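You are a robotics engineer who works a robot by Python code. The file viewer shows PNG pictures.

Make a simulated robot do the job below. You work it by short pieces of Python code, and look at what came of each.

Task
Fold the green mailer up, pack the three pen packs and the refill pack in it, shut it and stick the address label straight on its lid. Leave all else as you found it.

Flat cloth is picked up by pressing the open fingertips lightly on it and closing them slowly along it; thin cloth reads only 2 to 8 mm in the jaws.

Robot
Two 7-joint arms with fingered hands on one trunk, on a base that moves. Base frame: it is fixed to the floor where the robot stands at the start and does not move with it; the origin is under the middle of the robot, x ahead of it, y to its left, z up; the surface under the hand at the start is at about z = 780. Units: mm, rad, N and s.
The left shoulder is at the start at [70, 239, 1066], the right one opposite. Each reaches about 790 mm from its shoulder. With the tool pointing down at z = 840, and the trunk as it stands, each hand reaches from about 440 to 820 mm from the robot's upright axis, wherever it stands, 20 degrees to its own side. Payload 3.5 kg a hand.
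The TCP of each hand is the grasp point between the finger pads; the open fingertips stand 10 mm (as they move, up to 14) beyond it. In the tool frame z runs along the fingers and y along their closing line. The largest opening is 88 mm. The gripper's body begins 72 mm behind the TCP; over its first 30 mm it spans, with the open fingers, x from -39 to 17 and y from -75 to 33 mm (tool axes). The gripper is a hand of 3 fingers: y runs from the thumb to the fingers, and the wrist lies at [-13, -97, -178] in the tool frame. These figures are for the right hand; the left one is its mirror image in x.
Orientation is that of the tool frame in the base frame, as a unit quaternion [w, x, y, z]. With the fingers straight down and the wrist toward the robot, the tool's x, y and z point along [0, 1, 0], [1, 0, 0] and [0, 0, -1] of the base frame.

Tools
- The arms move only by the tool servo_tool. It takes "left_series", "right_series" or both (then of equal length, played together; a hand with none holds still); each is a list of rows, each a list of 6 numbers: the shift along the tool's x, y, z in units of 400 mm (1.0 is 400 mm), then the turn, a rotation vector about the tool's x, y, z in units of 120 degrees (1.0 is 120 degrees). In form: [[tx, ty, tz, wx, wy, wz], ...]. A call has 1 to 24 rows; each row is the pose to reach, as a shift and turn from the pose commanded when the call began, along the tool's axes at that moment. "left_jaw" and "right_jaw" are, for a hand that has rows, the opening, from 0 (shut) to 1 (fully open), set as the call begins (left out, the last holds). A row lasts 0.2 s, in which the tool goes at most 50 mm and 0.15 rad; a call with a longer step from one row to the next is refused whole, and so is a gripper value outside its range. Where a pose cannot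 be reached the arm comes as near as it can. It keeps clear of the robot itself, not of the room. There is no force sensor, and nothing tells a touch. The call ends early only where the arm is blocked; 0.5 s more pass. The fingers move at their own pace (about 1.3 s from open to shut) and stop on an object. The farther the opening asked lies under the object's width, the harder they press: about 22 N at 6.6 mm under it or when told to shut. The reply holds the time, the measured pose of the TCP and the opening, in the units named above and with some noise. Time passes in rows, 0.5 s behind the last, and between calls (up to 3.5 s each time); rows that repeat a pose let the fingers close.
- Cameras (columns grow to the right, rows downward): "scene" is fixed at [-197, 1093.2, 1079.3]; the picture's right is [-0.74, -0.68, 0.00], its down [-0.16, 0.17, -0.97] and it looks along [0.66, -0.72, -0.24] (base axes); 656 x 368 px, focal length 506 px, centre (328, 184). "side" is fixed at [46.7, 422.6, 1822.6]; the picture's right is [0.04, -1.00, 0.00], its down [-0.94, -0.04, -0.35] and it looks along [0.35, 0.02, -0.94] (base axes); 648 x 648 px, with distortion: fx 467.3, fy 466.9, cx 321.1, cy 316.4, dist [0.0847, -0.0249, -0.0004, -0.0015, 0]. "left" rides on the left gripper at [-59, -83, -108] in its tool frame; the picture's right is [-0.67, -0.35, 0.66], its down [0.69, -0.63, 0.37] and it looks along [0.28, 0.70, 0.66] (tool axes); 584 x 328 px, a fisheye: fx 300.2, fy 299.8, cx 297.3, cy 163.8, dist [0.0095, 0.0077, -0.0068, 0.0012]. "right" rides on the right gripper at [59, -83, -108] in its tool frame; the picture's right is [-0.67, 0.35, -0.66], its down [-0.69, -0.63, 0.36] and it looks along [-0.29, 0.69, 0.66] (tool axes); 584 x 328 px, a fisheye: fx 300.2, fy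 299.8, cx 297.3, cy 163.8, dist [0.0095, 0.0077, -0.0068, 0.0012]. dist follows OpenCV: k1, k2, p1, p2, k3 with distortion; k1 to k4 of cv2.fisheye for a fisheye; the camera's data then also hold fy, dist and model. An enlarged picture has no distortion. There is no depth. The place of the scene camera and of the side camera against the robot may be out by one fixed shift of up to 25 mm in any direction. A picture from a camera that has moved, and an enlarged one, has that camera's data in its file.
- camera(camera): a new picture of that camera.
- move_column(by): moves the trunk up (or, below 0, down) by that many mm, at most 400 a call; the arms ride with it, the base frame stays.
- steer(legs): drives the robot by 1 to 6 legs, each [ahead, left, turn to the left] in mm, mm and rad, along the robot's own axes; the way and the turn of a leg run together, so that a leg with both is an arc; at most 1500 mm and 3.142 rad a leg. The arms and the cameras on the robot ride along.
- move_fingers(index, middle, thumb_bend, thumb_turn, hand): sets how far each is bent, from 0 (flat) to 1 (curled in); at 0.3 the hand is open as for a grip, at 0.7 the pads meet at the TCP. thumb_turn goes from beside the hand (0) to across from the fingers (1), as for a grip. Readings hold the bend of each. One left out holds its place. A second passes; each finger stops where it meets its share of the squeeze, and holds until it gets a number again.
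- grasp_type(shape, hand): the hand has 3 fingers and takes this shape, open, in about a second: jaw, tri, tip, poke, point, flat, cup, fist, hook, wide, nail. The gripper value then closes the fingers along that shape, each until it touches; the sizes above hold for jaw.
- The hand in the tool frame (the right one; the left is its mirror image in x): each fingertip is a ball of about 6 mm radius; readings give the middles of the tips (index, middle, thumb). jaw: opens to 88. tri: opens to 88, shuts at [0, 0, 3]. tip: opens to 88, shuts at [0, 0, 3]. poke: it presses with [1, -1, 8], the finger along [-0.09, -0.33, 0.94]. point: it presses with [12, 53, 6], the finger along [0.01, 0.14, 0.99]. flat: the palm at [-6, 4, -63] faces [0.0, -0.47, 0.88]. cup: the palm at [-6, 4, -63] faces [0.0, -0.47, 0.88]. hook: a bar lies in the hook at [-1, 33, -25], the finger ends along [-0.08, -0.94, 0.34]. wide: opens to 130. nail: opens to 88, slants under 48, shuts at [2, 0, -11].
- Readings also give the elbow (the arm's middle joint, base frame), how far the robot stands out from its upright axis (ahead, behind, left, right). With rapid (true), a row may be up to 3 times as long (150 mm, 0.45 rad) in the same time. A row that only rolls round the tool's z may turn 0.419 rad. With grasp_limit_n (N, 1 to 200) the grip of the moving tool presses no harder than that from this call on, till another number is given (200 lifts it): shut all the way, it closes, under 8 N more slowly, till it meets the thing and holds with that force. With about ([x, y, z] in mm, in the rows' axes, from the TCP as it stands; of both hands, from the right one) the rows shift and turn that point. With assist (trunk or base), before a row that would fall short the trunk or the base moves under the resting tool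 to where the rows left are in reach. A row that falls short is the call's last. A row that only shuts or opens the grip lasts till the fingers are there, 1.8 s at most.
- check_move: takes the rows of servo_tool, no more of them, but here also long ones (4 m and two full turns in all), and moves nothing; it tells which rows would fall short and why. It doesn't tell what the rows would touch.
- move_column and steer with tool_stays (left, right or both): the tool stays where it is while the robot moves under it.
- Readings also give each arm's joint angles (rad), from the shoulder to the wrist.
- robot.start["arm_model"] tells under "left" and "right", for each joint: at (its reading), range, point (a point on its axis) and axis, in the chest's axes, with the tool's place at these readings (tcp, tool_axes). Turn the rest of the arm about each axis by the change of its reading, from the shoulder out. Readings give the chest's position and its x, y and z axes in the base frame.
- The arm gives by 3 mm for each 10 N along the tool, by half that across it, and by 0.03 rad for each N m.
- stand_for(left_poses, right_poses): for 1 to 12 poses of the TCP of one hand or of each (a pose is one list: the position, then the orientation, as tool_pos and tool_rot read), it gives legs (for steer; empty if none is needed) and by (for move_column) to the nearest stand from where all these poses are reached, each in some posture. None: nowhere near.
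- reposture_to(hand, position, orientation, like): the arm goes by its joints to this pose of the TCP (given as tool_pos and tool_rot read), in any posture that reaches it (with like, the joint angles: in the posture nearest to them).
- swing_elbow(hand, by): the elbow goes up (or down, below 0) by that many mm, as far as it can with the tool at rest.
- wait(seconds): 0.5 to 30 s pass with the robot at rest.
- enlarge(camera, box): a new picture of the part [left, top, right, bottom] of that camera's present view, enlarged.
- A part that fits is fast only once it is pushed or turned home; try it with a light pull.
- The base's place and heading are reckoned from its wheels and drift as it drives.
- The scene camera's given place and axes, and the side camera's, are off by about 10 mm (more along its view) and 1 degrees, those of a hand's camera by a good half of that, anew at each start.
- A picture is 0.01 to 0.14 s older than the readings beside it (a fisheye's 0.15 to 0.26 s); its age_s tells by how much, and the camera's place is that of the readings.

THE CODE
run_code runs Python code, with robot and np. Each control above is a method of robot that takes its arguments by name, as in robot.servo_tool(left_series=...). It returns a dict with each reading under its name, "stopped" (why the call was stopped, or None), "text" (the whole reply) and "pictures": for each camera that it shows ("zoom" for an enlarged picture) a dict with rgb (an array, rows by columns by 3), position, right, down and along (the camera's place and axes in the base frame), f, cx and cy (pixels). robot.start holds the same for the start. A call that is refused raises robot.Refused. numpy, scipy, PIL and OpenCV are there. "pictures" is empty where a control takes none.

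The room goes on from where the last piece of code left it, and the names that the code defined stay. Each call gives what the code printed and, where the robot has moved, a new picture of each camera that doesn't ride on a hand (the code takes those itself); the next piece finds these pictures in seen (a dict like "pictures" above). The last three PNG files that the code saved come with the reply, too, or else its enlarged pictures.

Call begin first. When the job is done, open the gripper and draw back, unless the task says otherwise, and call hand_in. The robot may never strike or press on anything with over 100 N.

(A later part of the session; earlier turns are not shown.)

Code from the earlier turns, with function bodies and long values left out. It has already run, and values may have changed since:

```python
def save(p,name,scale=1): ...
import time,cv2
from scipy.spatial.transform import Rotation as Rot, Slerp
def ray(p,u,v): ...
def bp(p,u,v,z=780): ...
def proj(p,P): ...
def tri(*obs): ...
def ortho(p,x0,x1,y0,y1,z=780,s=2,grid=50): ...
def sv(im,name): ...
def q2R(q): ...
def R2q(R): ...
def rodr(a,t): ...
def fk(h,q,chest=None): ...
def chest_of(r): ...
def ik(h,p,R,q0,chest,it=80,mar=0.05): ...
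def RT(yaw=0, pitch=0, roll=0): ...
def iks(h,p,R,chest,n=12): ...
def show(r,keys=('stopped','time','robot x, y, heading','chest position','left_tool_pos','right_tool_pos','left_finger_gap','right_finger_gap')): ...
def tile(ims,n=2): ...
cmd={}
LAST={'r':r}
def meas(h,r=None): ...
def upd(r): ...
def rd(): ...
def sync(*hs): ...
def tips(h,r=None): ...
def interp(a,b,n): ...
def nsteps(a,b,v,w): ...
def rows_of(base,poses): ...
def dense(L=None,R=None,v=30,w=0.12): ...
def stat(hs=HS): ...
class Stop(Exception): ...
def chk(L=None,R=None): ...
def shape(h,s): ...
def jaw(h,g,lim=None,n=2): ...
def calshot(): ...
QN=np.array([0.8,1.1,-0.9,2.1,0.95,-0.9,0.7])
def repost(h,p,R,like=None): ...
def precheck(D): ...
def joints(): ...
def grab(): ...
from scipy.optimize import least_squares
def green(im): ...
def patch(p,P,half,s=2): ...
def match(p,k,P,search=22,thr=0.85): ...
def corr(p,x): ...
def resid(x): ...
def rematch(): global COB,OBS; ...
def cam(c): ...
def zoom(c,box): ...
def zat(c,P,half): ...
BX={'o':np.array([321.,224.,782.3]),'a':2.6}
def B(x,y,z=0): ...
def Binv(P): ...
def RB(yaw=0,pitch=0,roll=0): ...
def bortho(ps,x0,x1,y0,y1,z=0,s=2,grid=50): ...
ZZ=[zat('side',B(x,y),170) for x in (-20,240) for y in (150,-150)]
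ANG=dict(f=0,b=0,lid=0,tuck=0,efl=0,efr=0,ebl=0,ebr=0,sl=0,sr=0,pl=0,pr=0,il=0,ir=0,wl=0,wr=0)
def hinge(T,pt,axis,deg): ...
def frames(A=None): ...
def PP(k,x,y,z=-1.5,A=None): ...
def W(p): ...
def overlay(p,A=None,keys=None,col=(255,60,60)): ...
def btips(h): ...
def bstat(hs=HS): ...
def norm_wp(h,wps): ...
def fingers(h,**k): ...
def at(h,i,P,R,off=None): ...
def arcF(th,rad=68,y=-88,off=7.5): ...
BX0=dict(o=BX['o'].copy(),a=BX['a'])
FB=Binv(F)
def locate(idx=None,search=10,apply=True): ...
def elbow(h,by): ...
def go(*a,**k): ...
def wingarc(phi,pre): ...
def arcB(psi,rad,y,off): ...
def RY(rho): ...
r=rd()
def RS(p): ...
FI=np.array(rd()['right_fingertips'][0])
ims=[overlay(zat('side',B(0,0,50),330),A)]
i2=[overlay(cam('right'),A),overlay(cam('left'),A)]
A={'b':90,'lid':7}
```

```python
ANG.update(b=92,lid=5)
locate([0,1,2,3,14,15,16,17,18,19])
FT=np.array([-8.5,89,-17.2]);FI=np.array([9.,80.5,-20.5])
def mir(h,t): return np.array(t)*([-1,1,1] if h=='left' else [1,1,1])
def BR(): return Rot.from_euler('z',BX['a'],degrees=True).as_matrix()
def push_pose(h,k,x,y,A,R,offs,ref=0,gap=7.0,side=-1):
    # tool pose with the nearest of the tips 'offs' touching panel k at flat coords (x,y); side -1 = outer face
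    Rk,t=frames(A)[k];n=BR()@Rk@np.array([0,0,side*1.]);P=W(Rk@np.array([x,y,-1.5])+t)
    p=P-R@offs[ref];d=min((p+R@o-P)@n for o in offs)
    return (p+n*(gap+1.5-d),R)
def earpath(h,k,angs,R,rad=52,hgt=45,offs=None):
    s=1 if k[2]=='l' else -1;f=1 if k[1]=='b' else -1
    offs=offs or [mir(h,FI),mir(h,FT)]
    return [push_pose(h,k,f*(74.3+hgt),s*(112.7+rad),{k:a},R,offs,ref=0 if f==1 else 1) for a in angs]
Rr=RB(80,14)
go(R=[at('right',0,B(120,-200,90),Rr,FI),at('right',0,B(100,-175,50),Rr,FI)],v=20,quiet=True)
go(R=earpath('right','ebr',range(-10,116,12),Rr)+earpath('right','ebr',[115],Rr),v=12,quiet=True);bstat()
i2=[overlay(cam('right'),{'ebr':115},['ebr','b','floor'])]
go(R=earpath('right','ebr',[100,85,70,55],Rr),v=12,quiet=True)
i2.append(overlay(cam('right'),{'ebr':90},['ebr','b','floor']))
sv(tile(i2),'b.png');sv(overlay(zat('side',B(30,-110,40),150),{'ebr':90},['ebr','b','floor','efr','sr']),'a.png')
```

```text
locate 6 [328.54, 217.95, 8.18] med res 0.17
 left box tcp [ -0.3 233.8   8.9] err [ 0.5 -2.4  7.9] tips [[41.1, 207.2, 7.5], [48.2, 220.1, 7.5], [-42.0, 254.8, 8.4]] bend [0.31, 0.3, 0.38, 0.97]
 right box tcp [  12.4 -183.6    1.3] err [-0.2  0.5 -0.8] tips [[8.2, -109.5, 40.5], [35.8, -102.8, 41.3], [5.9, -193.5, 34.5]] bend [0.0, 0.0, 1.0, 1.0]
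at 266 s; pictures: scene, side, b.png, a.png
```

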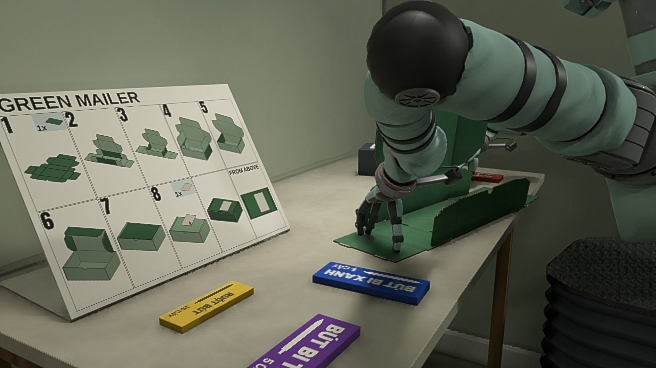

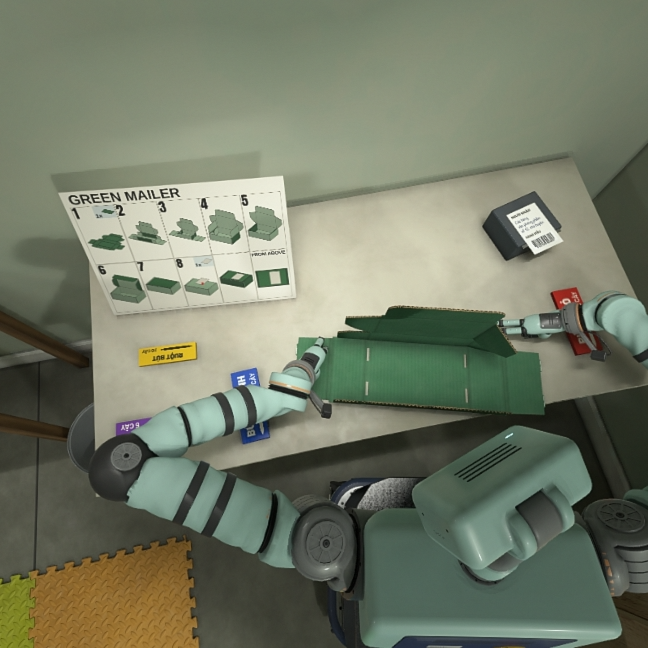

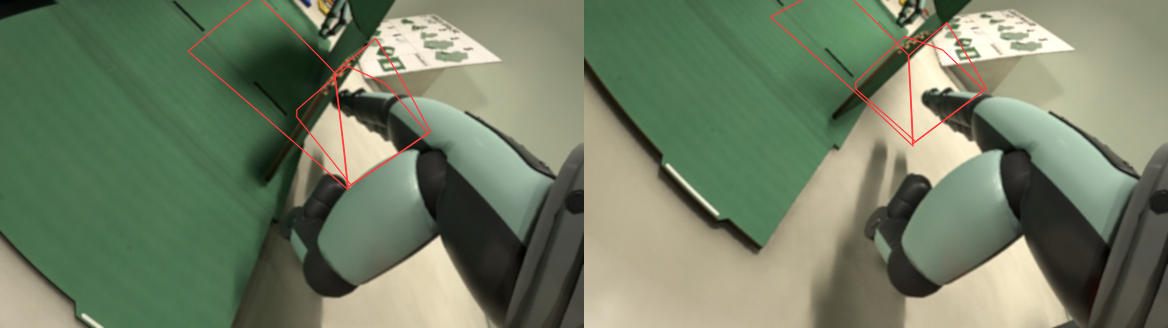

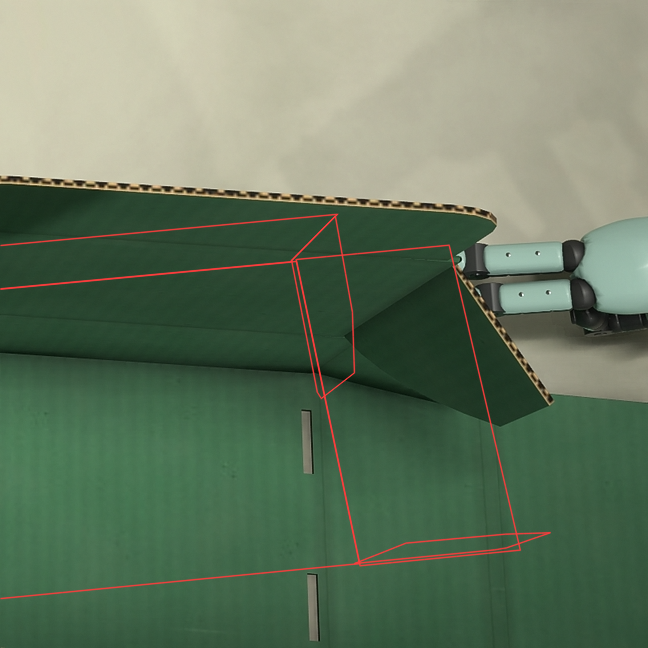

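```python
def slots(z,picks):
    # picks: {slot index 0 rear-left,1 front-left,2 rear-right,3 front-right: (u,v)}
    src=np.array([FB[k][:2] for k in picks]);dst=np.array([bp(z,*picks[k],782.3)[:2] for k in picks])
    def f(x):
        a=np.radians(x[2]);return (src@np.array([[np.cos(a),np.sin(a)],[-np.sin(a),np.cos(a)]])+x[:2]-dst).ravel()
    s=least_squares(f,[BX['o'][0],BX['o'][1],BX['a']]);BX['o'][:2]=s.x[:2];BX['a']=float(s.x[2]);print(np.round(s.x,1),np.round(s.fun,1))
slots(cam('side'),{0:(368,354),1:(365,389),2:(465,360),3:(467,395)})
# rebuild the templates in the blank's own axes so they do not depend on its heading
def bpatch(p,fb,half,box):
    old=dict(o=BX['o'].copy(),a=BX['a']);BX.update(box)
    im=bortho(p,fb[0]-half,fb[0]+half,fb[1]-half,fb[1]+half,s=2,grid=0);BX.update(old);return im
TB=[green(bpatch(ZZ,fb,18,BX0)) for fb in FB]
def locate(idx=(0,1,2,3,14,15,16,17,18,19),search=10,apply=True,z=None,thr=.85):
    z=z or zat('side',B(0,0,0),310)
    for it in range(2):
        src=[];dst=[]
        for k in idx:
            im=green(bpatch(z,FB[k],18+search,dict(o=BX['o'].copy(),a=BX['a'])));m=cv2.matchTemplate(im,TB[k],cv2.TM_CCOEFF_NORMED)
            _,mx,_,(c,r)=cv2.minMaxLoc(m)
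            if mx<thr or c in(0,m.shape[1]-1) or r in (0,m.shape[0]-1):continue
            dc=.5*(m[r,c-1]-m[r,c+1])/(m[r,c-1]-2*mx+m[r,c+1]);dr=.5*(m[r-1,c]-m[r+1,c])/(m[r-1,c]-2*mx+m[r+1,c])
            src.append(FB[k][:2]);dst.append(W(FB[k]+[search-(r+dr)/2,search-(c+dc)/2,0])[:2])
        if len(src)<2: print('locate failed',len(src));return
        src=np.array(src);dst=np.array(dst)
        def f(x):
            a=np.radians(x[2]);return (src@np.array([[np.cos(a),np.sin(a)],[-np.sin(a),np.cos(a)]])+x[:2]-dst).ravel()
        s=least_squares(f,[BX['o'][0],BX['o'][1],BX['a']],loss='cauchy',f_scale=.5)
        if not apply:break
        BX['o']=np.r_[s.x[:2],782.3];BX['a']=float(s.x[2])
    print('locate',len(src),np.round(s.x,2).tolist(),'max res',round(np.abs(s.fun).max(),2))
locate()
A={'ebr':20}
sv(overlay(zat('side',B(0,0,40),310),A),'a.png')
zr=zoom('right',[190,0,400,118])
sv(tile([overlay(cam('right'),A),overlay(cam('left'),A),zr['rgb']]),'b.png');bstat()
```

```text
[291.3 224.8  -1. ] [-0.9  1.2  1.6 -3.6 -0.4  0.9 -0.3  1.5]
locate 6 [291.99, 224.11, -1.28] max res 1.98
 left box tcp [ -2.1 225.4   8.9] err [ 0.8 -2.   7.9] tips [[43.1, 206.2, 7.5], [48.0, 220.0, 7.5], [-45.1, 238.2, 7.2]] bend [0.31, 0.3, 0.38, 0.97]
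 right box tcp [ 104.6 -219.1    3.8] err [0.5 1.1 1. ] tips [[95.1, -145.4, 43.7], [114.0, -135.4, 43.5], [99.7, -229.9, 37.1]] bend [0.0, 0.0, 1.0, 1.0]
at 269 s; pictures: a.png, b.png
```

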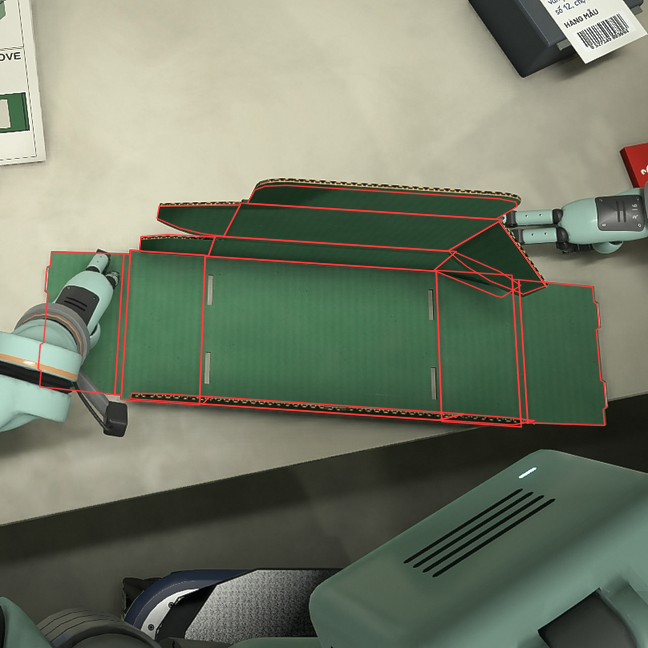

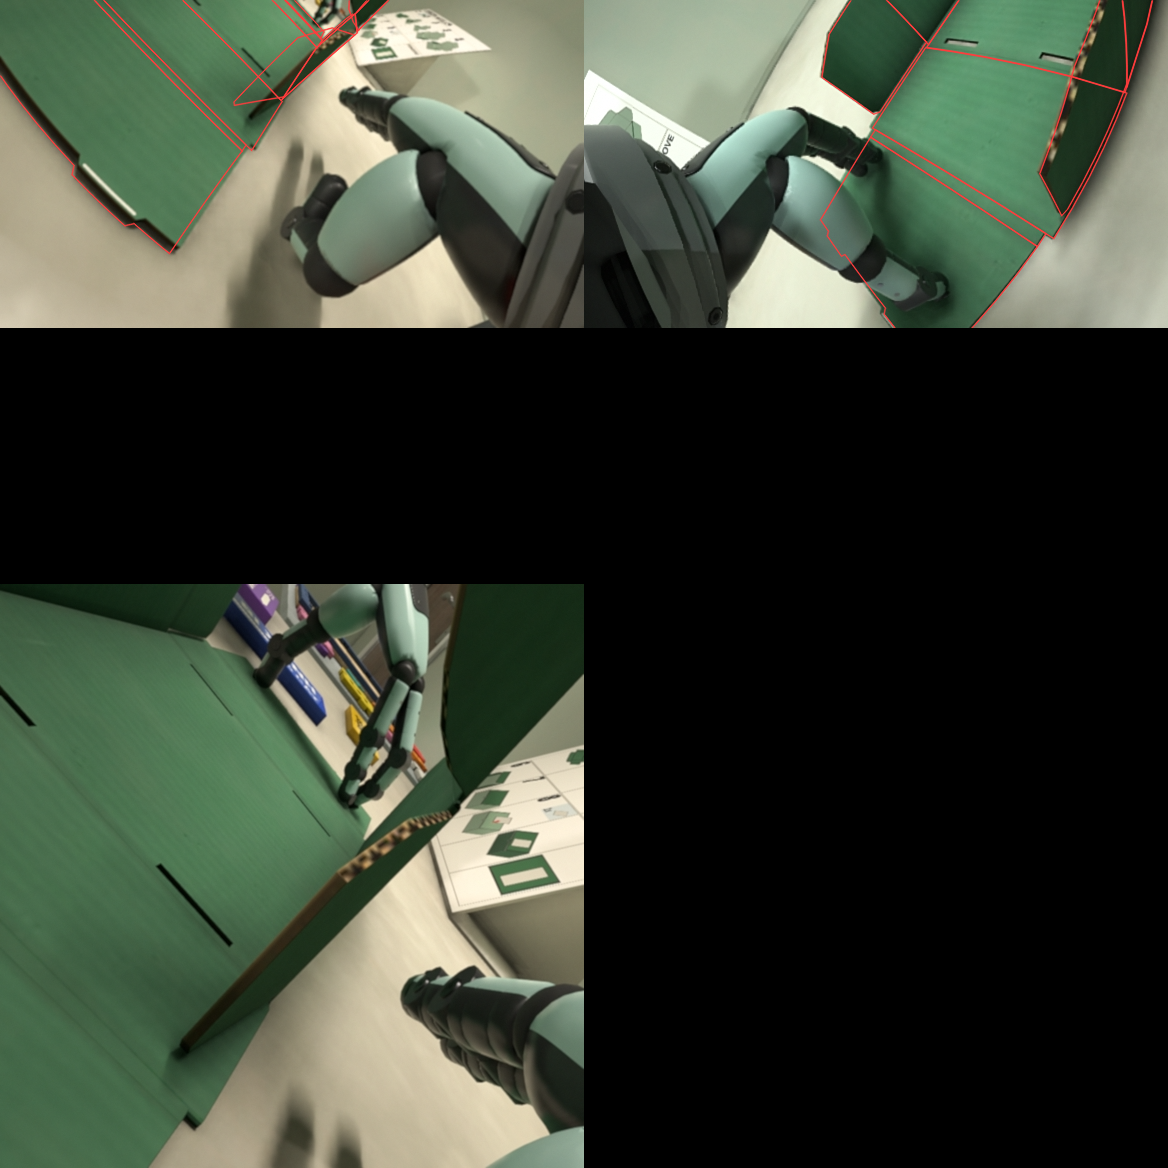

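```python
ANG['ebr']=12
go(L=[B(0,228,60),(B(5,215,115),RB(-45)),(B(-10,60,115),RB(-80)),(B(-12,15,60),RB(-80))],R=[at('right',0,B(115,-175,45),RB(80,14),FI),at('right',0,B(105,-172,35),RB(100,0),FI)],quiet=True)
locate()
go(L=(B(-12,15,2),RB(-80)),v=12,quiet=True);joints()
Rr=RB(100,0)
go(R=[at('right',0,B(95,-170,14),Rr,FI)],v=12,quiet=True)
go(R=earpath('right','ebr',range(0,49,8),Rr,rad=56,hgt=15),v=10,quiet=True);bstat()
i2=[overlay(cam('right'),{'ebr':48},['ebr','b','floor']),overlay(cam('left'),{'ebr':48},['ebr','b','floor'])]
sv(tile(i2),'b.png');locate(apply=False)
```

```text
locate 6 [292.01, 224.25, -1.27] max res 2.06
  left [2.161, 1.045, -1.939, 2.215, 1.635, -0.41, 0.243] elbow [220.7, 579.4, 1114.9]
  right [1.255, 1.272, -0.84, 1.593, 2.519, -1.569, -0.705] elbow [192.2, -264.2, 973.9]
 left box tcp [-10.8  15.4   9.1] err [1.2 0.4 7.1] tips [[-6.6, -33.6, 8.0], [7.0, -32.4, 7.2], [-20.5, 62.5, 6.3]] bend [0.31, 0.3, 0.38, 0.97]
 right box tcp [  59.9 -233.9   -8.7] err [-0.8  0.3 -0.4] tips [[33.2, -150.9, 19.3], [53.2, -142.7, 9.3], [55.7, -237.0, 26.2]] bend [0.0, 0.0, 1.0, 1.0]
locate 4 [292.0, 224.19, -1.32] max res 2.05
at 280 s; pictures: scene, side, b.png
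```

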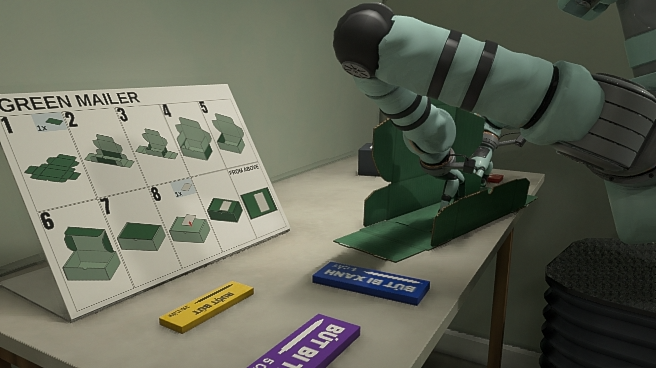

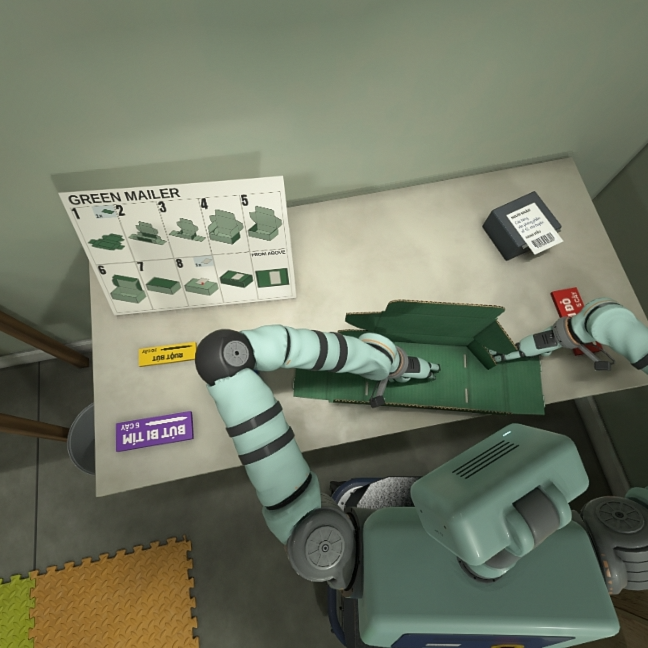

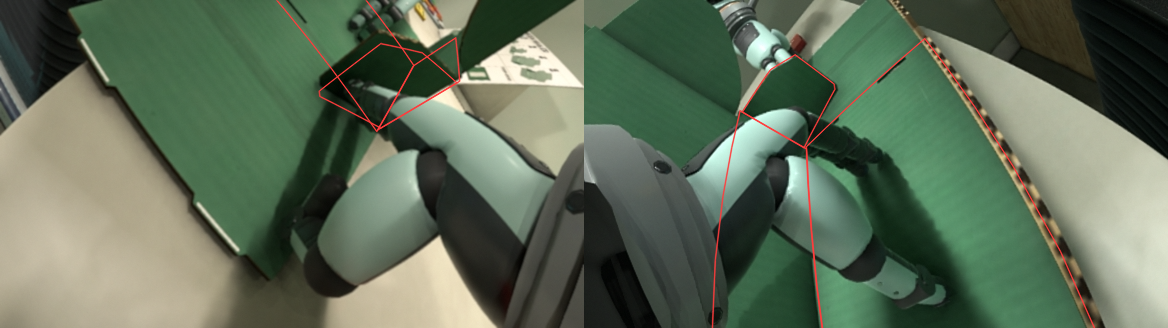

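```python
Rr2=RB(88,3)
go(R=[earpath('right','ebr',[a],RB(100-(a-48)*.2,(a-48)*.05),rad=56,hgt=17)[0] for a in (56,64,72,80,88,96,104,110,115)],v=10,quiet=True);bstat()
i2=[overlay(cam('right'),{'ebr':115},['ebr','b','floor']),overlay(cam('left'),{'ebr':115},['ebr','b','floor'])]
i1=[overlay(zat('side',B(30,-110,40),120),{'ebr':115},['ebr'])]
go(R=earpath('right','ebr',[100,85,70,55],Rr2,rad=56,hgt=20),v=12,quiet=True)
i2+=[overlay(cam('right'),{'ebr':85},['ebr','b','floor']),overlay(cam('left'),{'ebr':85},['ebr','b','floor'])]
i1+=[overlay(zat('side',B(30,-110,40),120),{'ebr':85},['ebr'])]
sv(tile(i2),'b.png');sv(tile(i1),'a.png');locate()
```

```text
left box tcp [-10.7  15.    8.9] err [1.3 0.  6.9] tips [[-6.6, -34.0, 7.6], [7.0, -32.7, 6.8], [-21.0, 61.0, 6.3]] bend [0.31, 0.3, 0.38, 0.97]
 right box tcp [  17.3 -188.8  -12.9] err [-0.3  0.6 -1.1] tips [[11.3, -107.9, 14.1], [25.1, -98.9, 10.1], [12.4, -193.0, 21.8]] bend [0.0, 0.0, 1.0, 1.0]
locate 3 [292.02, 224.04, -1.31] max res 1.92
at 289 s; pictures: scene, side, b.png, a.png
```

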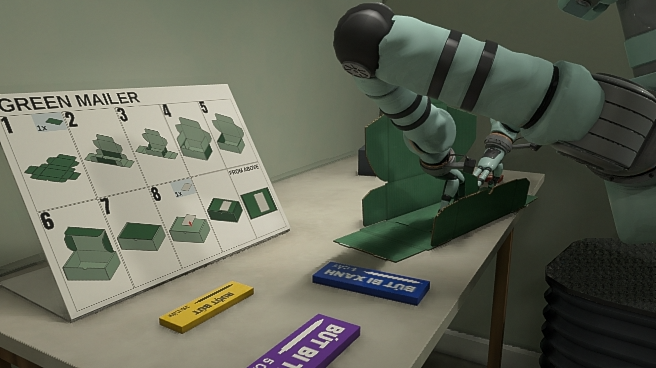

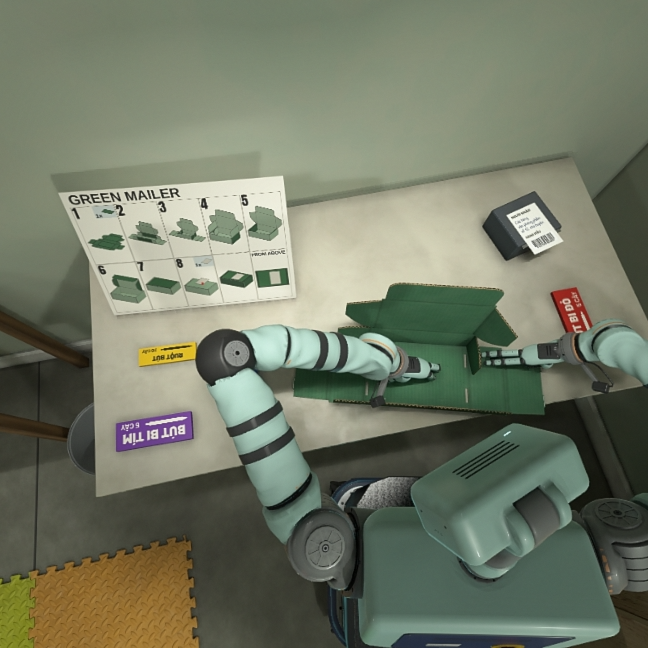

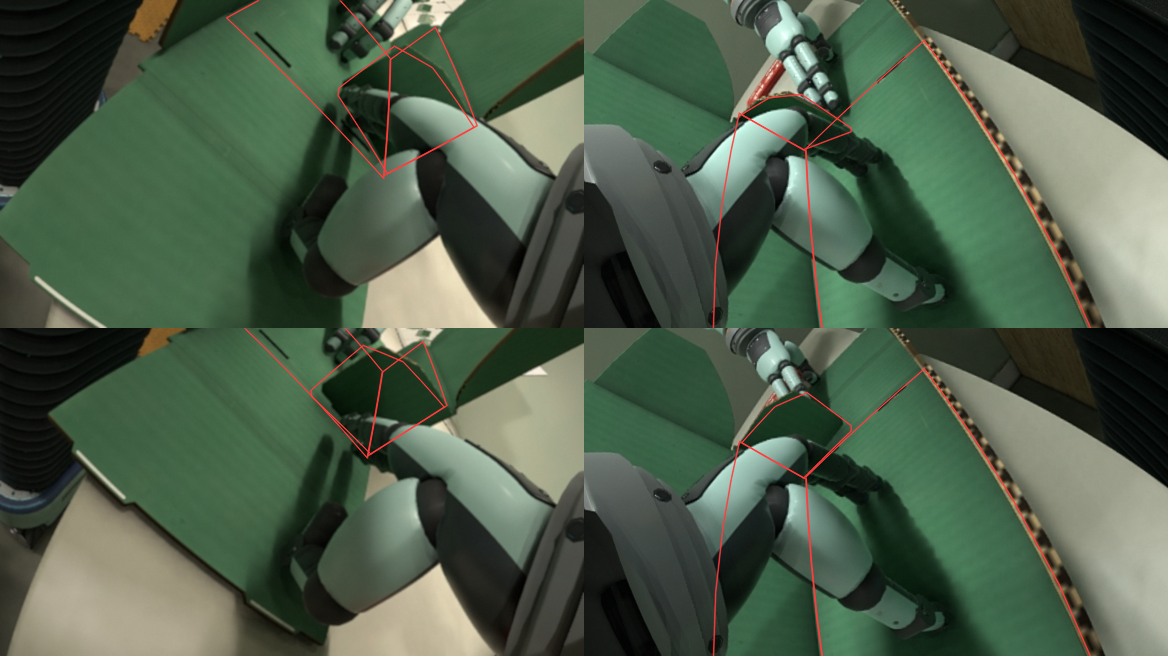

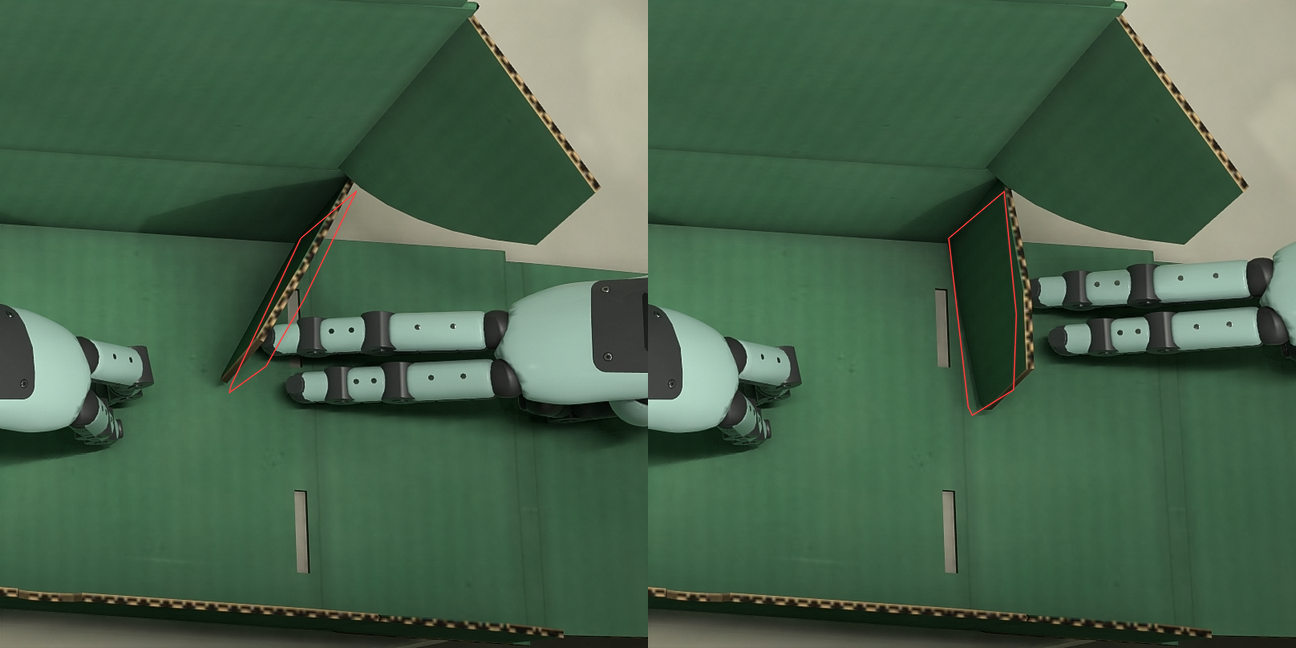

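```python
ANG.update(b=90,lid=5,f=87)
go(R=earpath('right','ebr',[75,90,105,115,125],RB(85,3),rad=64,hgt=20),v=12,quiet=True)
go(R=earpath('right','ebr',[110,90,70,55],RB(85,3),rad=60,hgt=20),v=15,quiet=True)
Rr=RB(82,0)
go(R=[at('right',1,B(0,-215,30),Rr,FT),at('right',1,B(-95,-215,25),Rr,FT),at('right',1,B(-92,-170,14),Rr,FT)],v=20,quiet=True);joints()
go(R=[earpath('right','efr',[a],RB(82+a*.08,a*.02),rad=56,hgt=13)[0] for a in range(0,65,8)],v=10,quiet=True);bstat()
i1=[overlay(zat('side',B(-10,-110,40),130),{'ebr':90,'efr':64},['ebr','efr','f'])]
locate(apply=False)
sv(tile(i1,1),'a.png');joints()
```

```text
left [2.136, 1.044, -1.922, 2.206, 1.637, -0.422, 0.241] elbow [220.6, 579.4, 1111.8]
  right [-1.112, 1.81, 1.049, 2.515, 2.039, -0.653, -0.548] elbow [11.0, -327.4, 1087.7]
 left box tcp [-11.9  12.8   8.4] err [ 0.1 -2.4  6.4] tips [[-7.8, -36.2, 7.0], [5.4, -35.3, 6.5], [-21.1, 59.2, 5.7]] bend [0.31, 0.3, 0.38, 0.97]
 right box tcp [ -40.4 -234.    -4.7] err [ 1.  -1.1  0.6] tips [[-46.8, -150.7, 19.6], [-29.8, -148.0, 9.8], [-45.1, -237.0, 30.1]] bend [0.0, 0.03, 1.0, 1.0]
locate 4 [292.13, 223.81, -1.3] max res 1.67
  left [2.142, 1.044, -1.922, 2.208, 1.641, -0.428, 0.243] elbow [221.4, 582.8, 1115.7]
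  right [-0.874, 2.096, 0.866, 2.267, 2.409, -0.602, -0.857] elbow [88.4, -294.9, 1101.2]
at 302 s; pictures: scene, side, a.png
```

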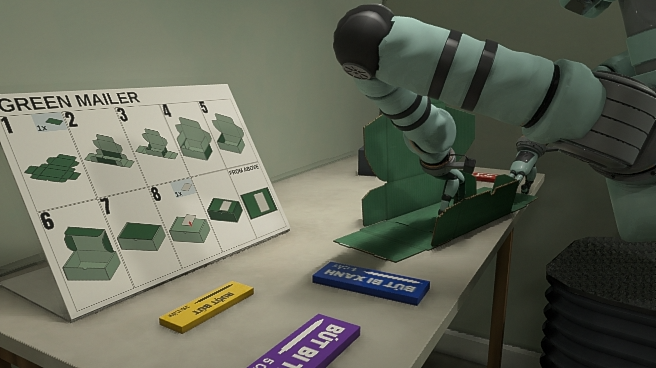

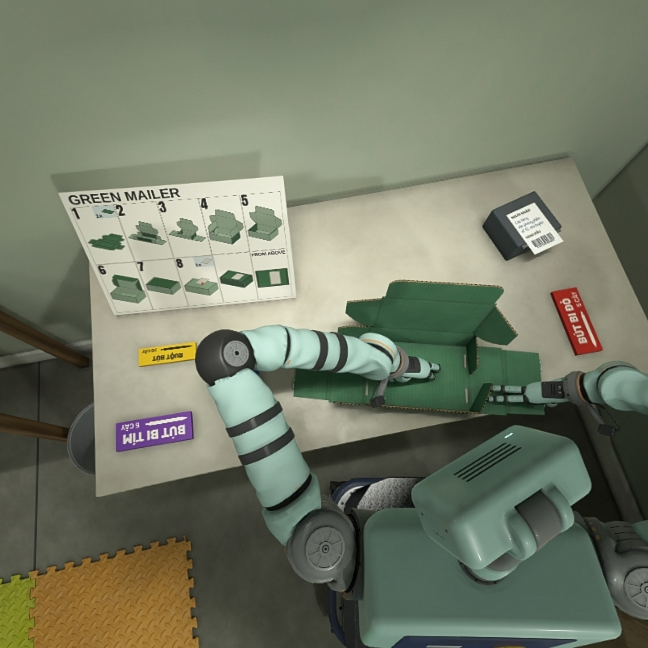

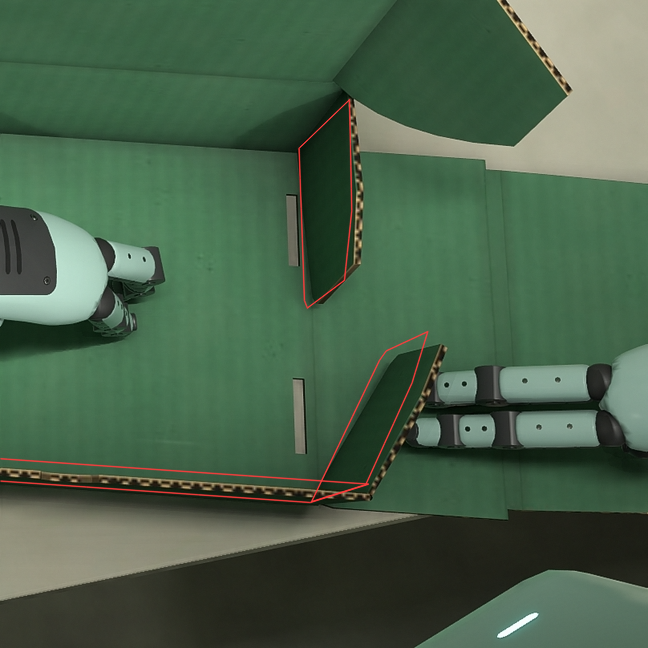

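```python
ANG.update(f=84,ebr=86)
go(R=[earpath('right','efr',[a],RB(88+(a-64)*.1,2),rad=58,hgt=13)[0] for a in (72,80,88,96,104,112,120,126,131)],v=10,quiet=True);bstat()
i1=[overlay(zat('side',B(-10,-110,40),130),{'efr':131},['ebr','efr','f'])]
go(R=earpath('right','efr',[115,100,85,70,55],RB(90,2),rad=58,hgt=14),v=15,quiet=True)
i1+=[overlay(zat('side',B(-10,-110,40),130),{'efr':90},['ebr','efr','f'])]
locate()
sv(tile(i1),'a.png');joints()
```

```text
left box tcp [-12.1  12.7   8.4] err [-0.1 -2.5  6.4] tips [[-8.0, -36.3, 7.0], [5.2, -35.4, 6.5], [-21.3, 59.1, 5.7]] bend [0.31, 0.3, 0.38, 0.97]
 right box tcp [ -23.9 -173.1   -5.3] err [ 1.9 -0.9 -1.8] tips [[-38.8, -97.3, 14.7], [-22.6, -85.0, 13.6], [-28.2, -177.0, 29.5]] bend [0.03, 0.01, 1.0, 1.0]
locate 3 [292.21, 222.52, -1.28] max res 1.32
  left [2.14, 1.042, -1.922, 2.208, 1.642, -0.428, 0.241] elbow [221.4, 582.8, 1115.7]
  right [-0.892, 2.077, 0.878, 2.238, 2.503, -0.665, -0.972] elbow [85.5, -302.0, 1100.3]
at 309 s; pictures: scene, side, a.png
```

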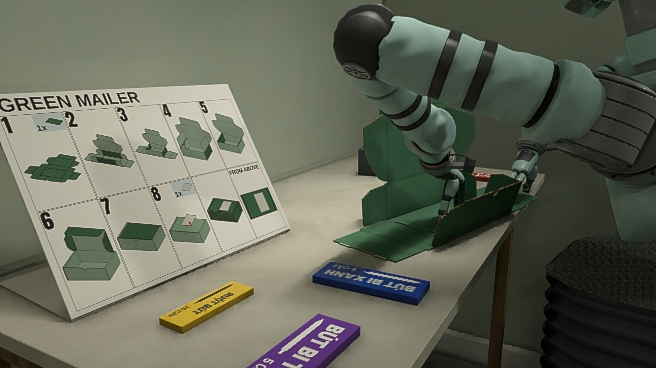

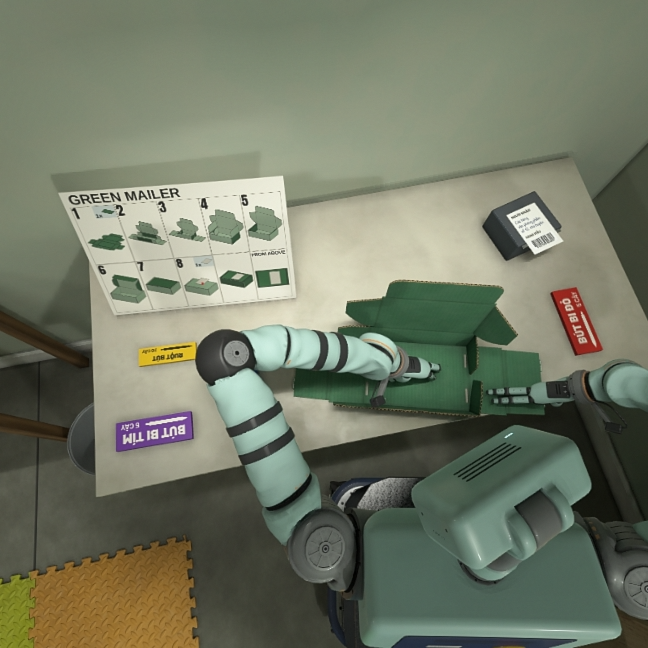

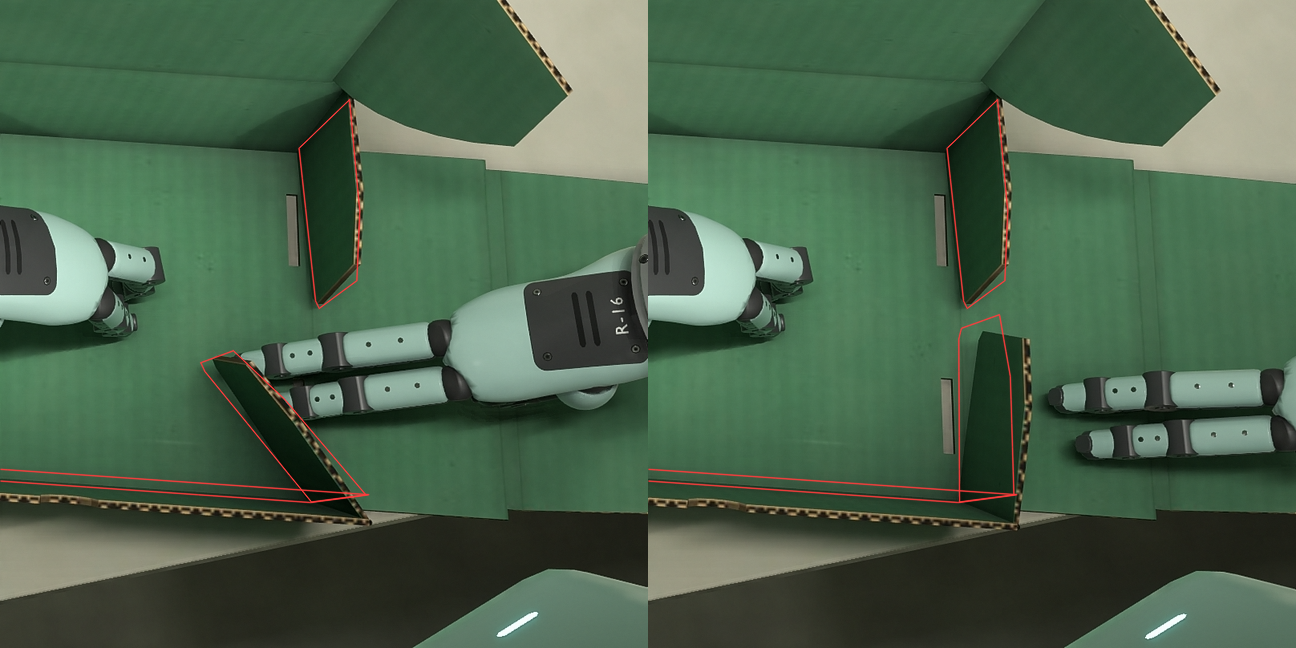

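```python
Rr=RB(90,2)
go(R=[at('right',1,B(-20,-200,60),Rr,FT),at('right',1,B(-85,-190,90),Rr,FT)],v=20,quiet=True)
chk(R=[at('right',1,B(-112,-150,70),Rr,FT),at('right',1,B(-112,-85,50),Rr,FT),at('right',1,B(-80,-85,50),Rr,FT)])
go(R=[at('right',1,B(-112,-150,70),Rr,FT),at('right',1,B(-108,-85,50),Rr,FT)],v=15,quiet=True)
go(R=[at('right',1,B(-79,-85,50),Rr,FT)],v=6,quiet=True);bstat()
i1=[overlay(zat('side',B(-10,-110,40),130),{'efr':86,'f':90},['ebr','efr','f'])]
go(R=[at('right',1,B(-105,-85,50),Rr,FT)],v=6,quiet=True)
i1+=[overlay(zat('side',B(-10,-110,40),130),{'efr':86,'f':90},['ebr','efr','f'])]
sv(tile(i1),'a.png');joints()
```

```text
right hand would fall short: row 1, 2 (row 1: joint 1, 4 at its end (1 is at the shoulder); short by 8.0 mm and 0.0 rad; another posture of the arm reaches the last pose; with assist the robot looks for a place from which the rows are in reach)
right fingertips at the last pose, as now bent (base frame): [[192.0, 131.0, 834.0], [211.0, 139.0, 831.0], [195.0, 48.0, 846.0]]
CHECK: ['right hand would fall short: row 4, 5, 6, 7, 8, 9 (row 4: joint 1, 4 at its end (1 is at the shoulder); short by 8.0 mm and 0.0 rad; the last pose is in reach with the trunk moved by 50.0 mm; with assist the robot looks for a place from which the rows are in reach)'] of 9
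Traceback (most recent call last):
  File "code55", line 5, in <module>
    go(R=[at('right',1,B(-112,-150,70),Rr,FT),at('right',1,B(-108,-85,50),Rr,FT)],v=15,quiet=True)
    ~~^^^^^^^^^^^^^^^^^^^^^^^^^^^^^^^^^^^^^^^^^^^^^^^^^^^^^^^^^^^^^^^^^^^^^^^^^^^^^^^^^^^^^^^^^^^^
  File "code31", line 7, in go
    r=_go(*a,**k)
  File "code16", line 18, in go
    if check and not precheck(D): raise Stop('unreachable')
                                  ^^^^^^^^^^^^^^^^^^^^^^^^^
Stop: unreachable
at 313 s; pictures: scene, side
```

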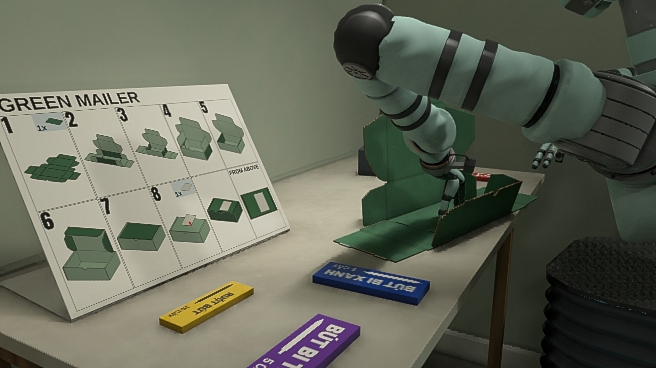

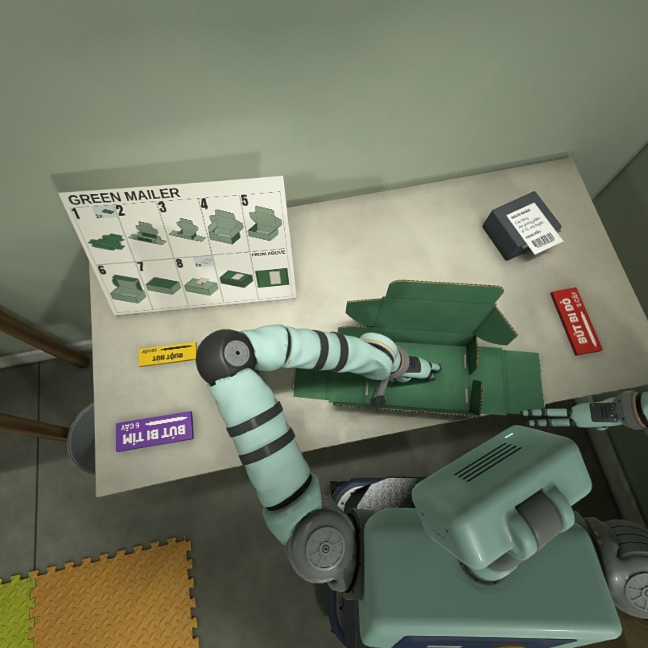

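```python
go(L=B(-12,15,35),v=15,quiet=True)
r=upd(robot.move_column(by=120,tool_stays='both'));show(r);rd();stat();joints();sync()
go(L=(B(-12,15,2),RB(-80)),v=12,quiet=True)
Rr=RB(90,2)
go(R=[at('right',1,B(-112,-150,70),Rr,FT),at('right',1,B(-108,-85,50),Rr,FT)],v=15,quiet=True)
go(R=[at('right',1,B(-79,-85,50),Rr,FT)],v=6,quiet=True);bstat()
i1=[overlay(zat('side',B(-10,-110,40),130),{'efr':86,'f':90},['ebr','efr','f'])]
go(R=[at('right',1,B(-105,-85,50),Rr,FT)],v=6,quiet=True)
i1+=[overlay(zat('side',B(-10,-110,40),130),{'efr':86,'f':90},['ebr','efr','f'])]
sv(tile(i1),'a.png');joints()
```

```text
{'stopped': None, 'time': 318.6, 'robot x, y, heading': [-145.0, 193.3, 0.049], 'chest position': [-120.6, 194.1, 1127.6], 'left_tool_pos': [281.7, 237.4, 816.1], 'right_tool_pos': [195.6, -55.0, 848.4], 'left_finger_gap': 81.8, 'right_finger_gap': 69.4}
 left tcp [281.7 237.5 816.5] err [ 1.1 -0.3 -0.8] rot err [0.1 0.4 0.1] gap 81.8 tips [[284.6, 188.5, 814.0], [298.0, 189.4, 813.7], [273.5, 286.2, 815.7]]
 right tcp [195.4 -54.9 848.8] err [ 2.9 -1.2 -3.2] rot err [-0.1  0.1 -0.1] gap 69.4 tips [[187.0, 25.0, 871.6], [207.2, 33.3, 868.4], [190.7, -58.4, 883.6]]
  left [1.761, 0.812, -1.963, 1.89, 1.721, -0.312, -0.073] elbow [203.5, 551.4, 1173.1]
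  right [-1.152, 2.183, 0.733, 2.14, 2.726, -0.541, -1.426] elbow [49.6, -295.8, 1227.7]
CHECK: ['right hand would fall short: row 7, 8, 9 (row 7: joint 1, 5 at its end (1 is at the shoulder); short by 7.0 mm and 0.0 rad; another posture of the arm reaches the last pose; with assist the robot looks for a place from which the rows are in reach)'] of 9
Traceback (most recent call last):
  File "code56", line 6, in <module>
    go(R=[at('right',1,B(-112,-150,70),Rr,FT),at('right',1,B(-108,-85,50),Rr,FT)],v=15,quiet=True)
    ~~^^^^^^^^^^^^^^^^^^^^^^^^^^^^^^^^^^^^^^^^^^^^^^^^^^^^^^^^^^^^^^^^^^^^^^^^^^^^^^^^^^^^^^^^^^^^
  File "code31", line 7, in go
    r=_go(*a,**k)
  File "code16", line 18, in go
    if check and not precheck(D): raise Stop('unreachable')
                                  ^^^^^^^^^^^^^^^^^^^^^^^^^
Stop: unreachable
at 320 s; pictures: scene, side
```

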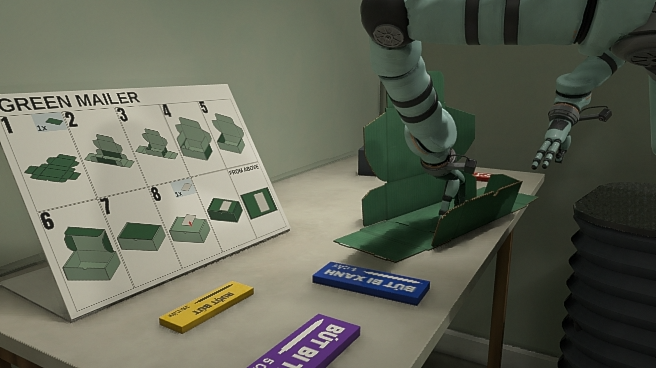

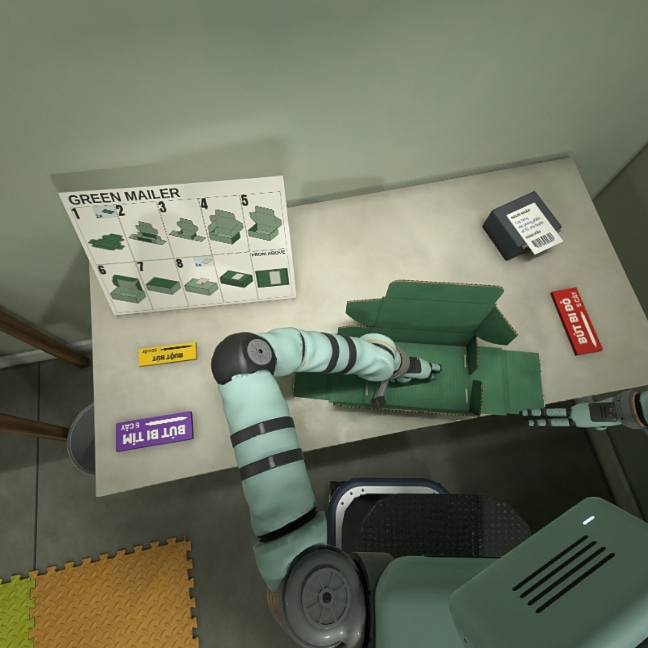

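```python
def path_preview(h,p,R,like=None):
    r=LAST['r'];ch=chest_of(r);q0=np.array(r[h+'_joint angles'])
    q1,e=ik(h,np.array(p,float),R,QN if like is None else like,ch);print(h,np.round(q0,2).tolist(),'->',np.round(q1,2).tolist(),round(e,4))
    for s in np.linspace(0,1,7):
        pp,Rt,pts,_=fk(h,q0+(q1-q0)*s,ch);print('  tcp(box)',Binv(pp),'tip',Binv(pp+Rt@np.array(r[h+'_fingertips'][1])),'elbow',pts[3])
    return q1
go(R=[at('right',1,B(-60,-260,150),RB(70,0),FT)],v=25,quiet=True);joints()
q1=path_preview('right',*cmd['right'])
```

```text
left [1.702, 0.78, -1.983, 1.85, 1.587, -0.244, -0.026] elbow [207.5, 547.8, 1154.0]
  right [-0.805, 1.662, 0.702, 2.274, 2.293, -0.911, -0.625] elbow [-83.8, -343.0, 1174.5]
right [-0.8, 1.66, 0.7, 2.27, 2.29, -0.91, -0.62] -> [0.77, 2.11, -1.07, 2.34, 2.59, -0.61, -1.04] 0.0001
  tcp(box) [-102.7 -340.6  135.1] tip [ -63.6 -260.1  152.4] elbow [ -84.2 -344.  1176.1]
  tcp(box) [-105.4 -311.4  124.7] tip [ -73.2 -228.4  144.3] elbow [ -55.6 -342.7 1176.3]
  tcp(box) [-108.2 -296.5  118.2] tip [ -80.7 -211.9  137.8] elbow [ -33.3 -338.3 1186.6]
  tcp(box) [-108.8 -295.4  115.6] tip [ -83.  -209.8  133.5] elbow [ -20.5 -332.3 1203.8]
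  tcp(box) [-106.6 -305.1  117.3] tip [ -79.1 -219.7  133.4] elbow [ -18.9 -325.9 1224. ]
  tcp(box) [-102.5 -321.7  123.5] tip [ -70.2 -237.8  138.6] elbow [ -28.8 -320.5 1242.8]
  tcp(box) [ -98.4 -340.7  132.8] tip [ -58.9 -260.3  149.4] elbow [ -48.9 -316.6 1255.8]
at 324 s; pictures: scene, side
```

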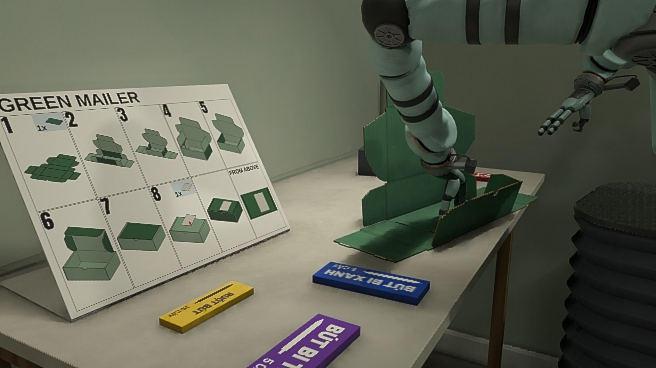

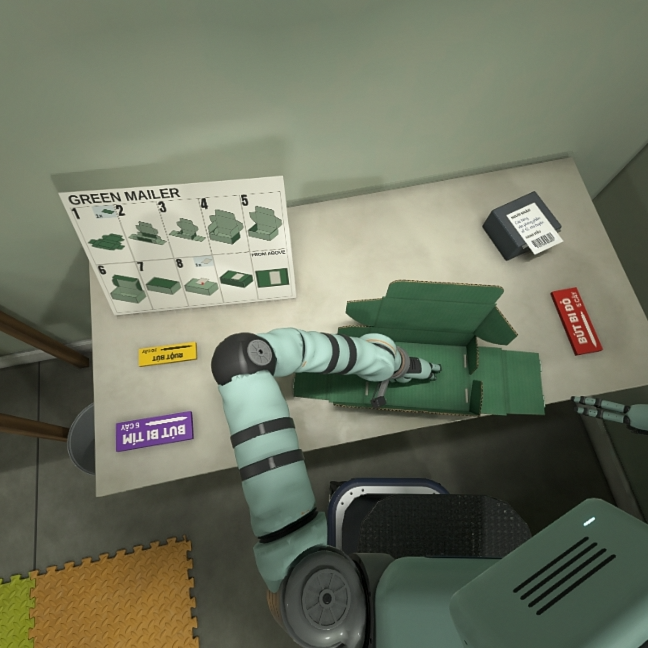

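```python
def ik_pref(h,p,R,ch,qp=QN,q0=None,wt=np.array([1,2,1,.2,.5,.5,.2])):
    q,e=ik(h,np.array(p,float),R,qp if q0 is None else q0,ch)
    for k in range(40):
        pc,Rc,pts,axs=fk(h,q,ch);J=np.vstack([np.cross(axs,pc-pts).T/300,axs.T]);n=np.linalg.svd(J)[2][-1]
        g=-(wt*(q-qp))@n
        if abs(g)<0.01:break
        q2,e2=ik(h,np.array(p,float),R,q+n*np.clip(g*.4,-.12,.12),ch,it=10)
        if e2>3e-3:break
        q,e=q2,e2
    return q,e
def repost(h,p=None,R=None,qp=QN,dry=False):
    if p is None:p,R=cmd[h]
    r=LAST['r'];ch=chest_of(r);q0=np.array(r[h+'_joint angles']);q1,e=ik_pref(h,p,R,ch,qp)
    P=np.array([Binv(fk(h,q0+(q1-q0)*s,ch)[0]) for s in np.linspace(0,1,11)]);El=np.array([fk(h,q0+(q1-q0)*s,ch)[2][3] for s in np.linspace(0,1,11)])
    print(h,np.round(q0,2).tolist(),'->',np.round(q1,2).tolist(),round(e,4),'tcp box range',P.min(0),P.max(0),'elbow',El[-1],'min z',round(El[:,2].min()))
    if dry:return
    r=upd(robot.reposture_to(hand=h,position=list(map(float,p)),orientation=R2q(R),like=list(map(float,q1))))
    cmd[h]=(np.array(p,float),R);print(r['stopped'],r[h+'_joint angles'],r[h+'_elbow']);return r
repost('right')
Rr=RB(75,2)
go(R=[at('right',1,B(-112,-150,75),Rr,FT),at('right',1,B(-108,-85,50),Rr,FT)],v=20,quiet=True)
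go(R=[at('right',1,B(-79,-85,50),Rr,FT)],v=6,quiet=True);bstat()
i1=[overlay(zat('side',B(-10,-110,40),130),{'efr':86,'f':90},['ebr','efr','f'])]
go(R=[at('right',1,B(-105,-85,50),Rr,FT)],v=6,quiet=True)
i1+=[overlay(zat('side',B(-10,-110,40),130),{'efr':86,'f':90},['ebr','efr','f'])]
sv(tile(i1),'a.png');joints()
```

```text
right [-0.8, 1.66, 0.7, 2.27, 2.29, -0.91, -0.62] -> [0.95, 2.09, -1.23, 2.35, 2.53, -0.64, -0.98] 0.0001 tcp box range [-107.5 -340.7  114.2] [ -98.4 -295.5  135.1] elbow [ -52.7 -320.4 1248.1] min z 1174
None [0.869, 2.11, -1.171, 2.351, 2.587, -0.625, -1.047] [-53.1, -316.8, 1255.4]
 left box tcp [-11.7  14.2   8.4] err [ 0.3 -0.8  6.4] tips [[-7.6, -34.8, 7.0], [6.0, -33.9, 6.3], [-20.4, 61.4, 6.5]] bend [0.31, 0.29, 0.38, 0.97]
 right box tcp [-110.2 -167.8   29.1] err [-0.1  0.3 -0.6] tips [[-100.1, -88.2, 52.1], [-79.8, -86.5, 46.7], [-115.7, -170.2, 63.9]] bend [0.0, 0.0, 1.0, 1.0]
  left [1.702, 0.773, -1.991, 1.845, 1.588, -0.232, -0.035] elbow [203.2, 542.7, 1156.2]
  right [0.274, 1.119, -0.606, 2.482, 1.318, -1.147, 0.175] elbow [3.6, -299.2, 980.5]
at 335 s; pictures: scene, side, a.png
```

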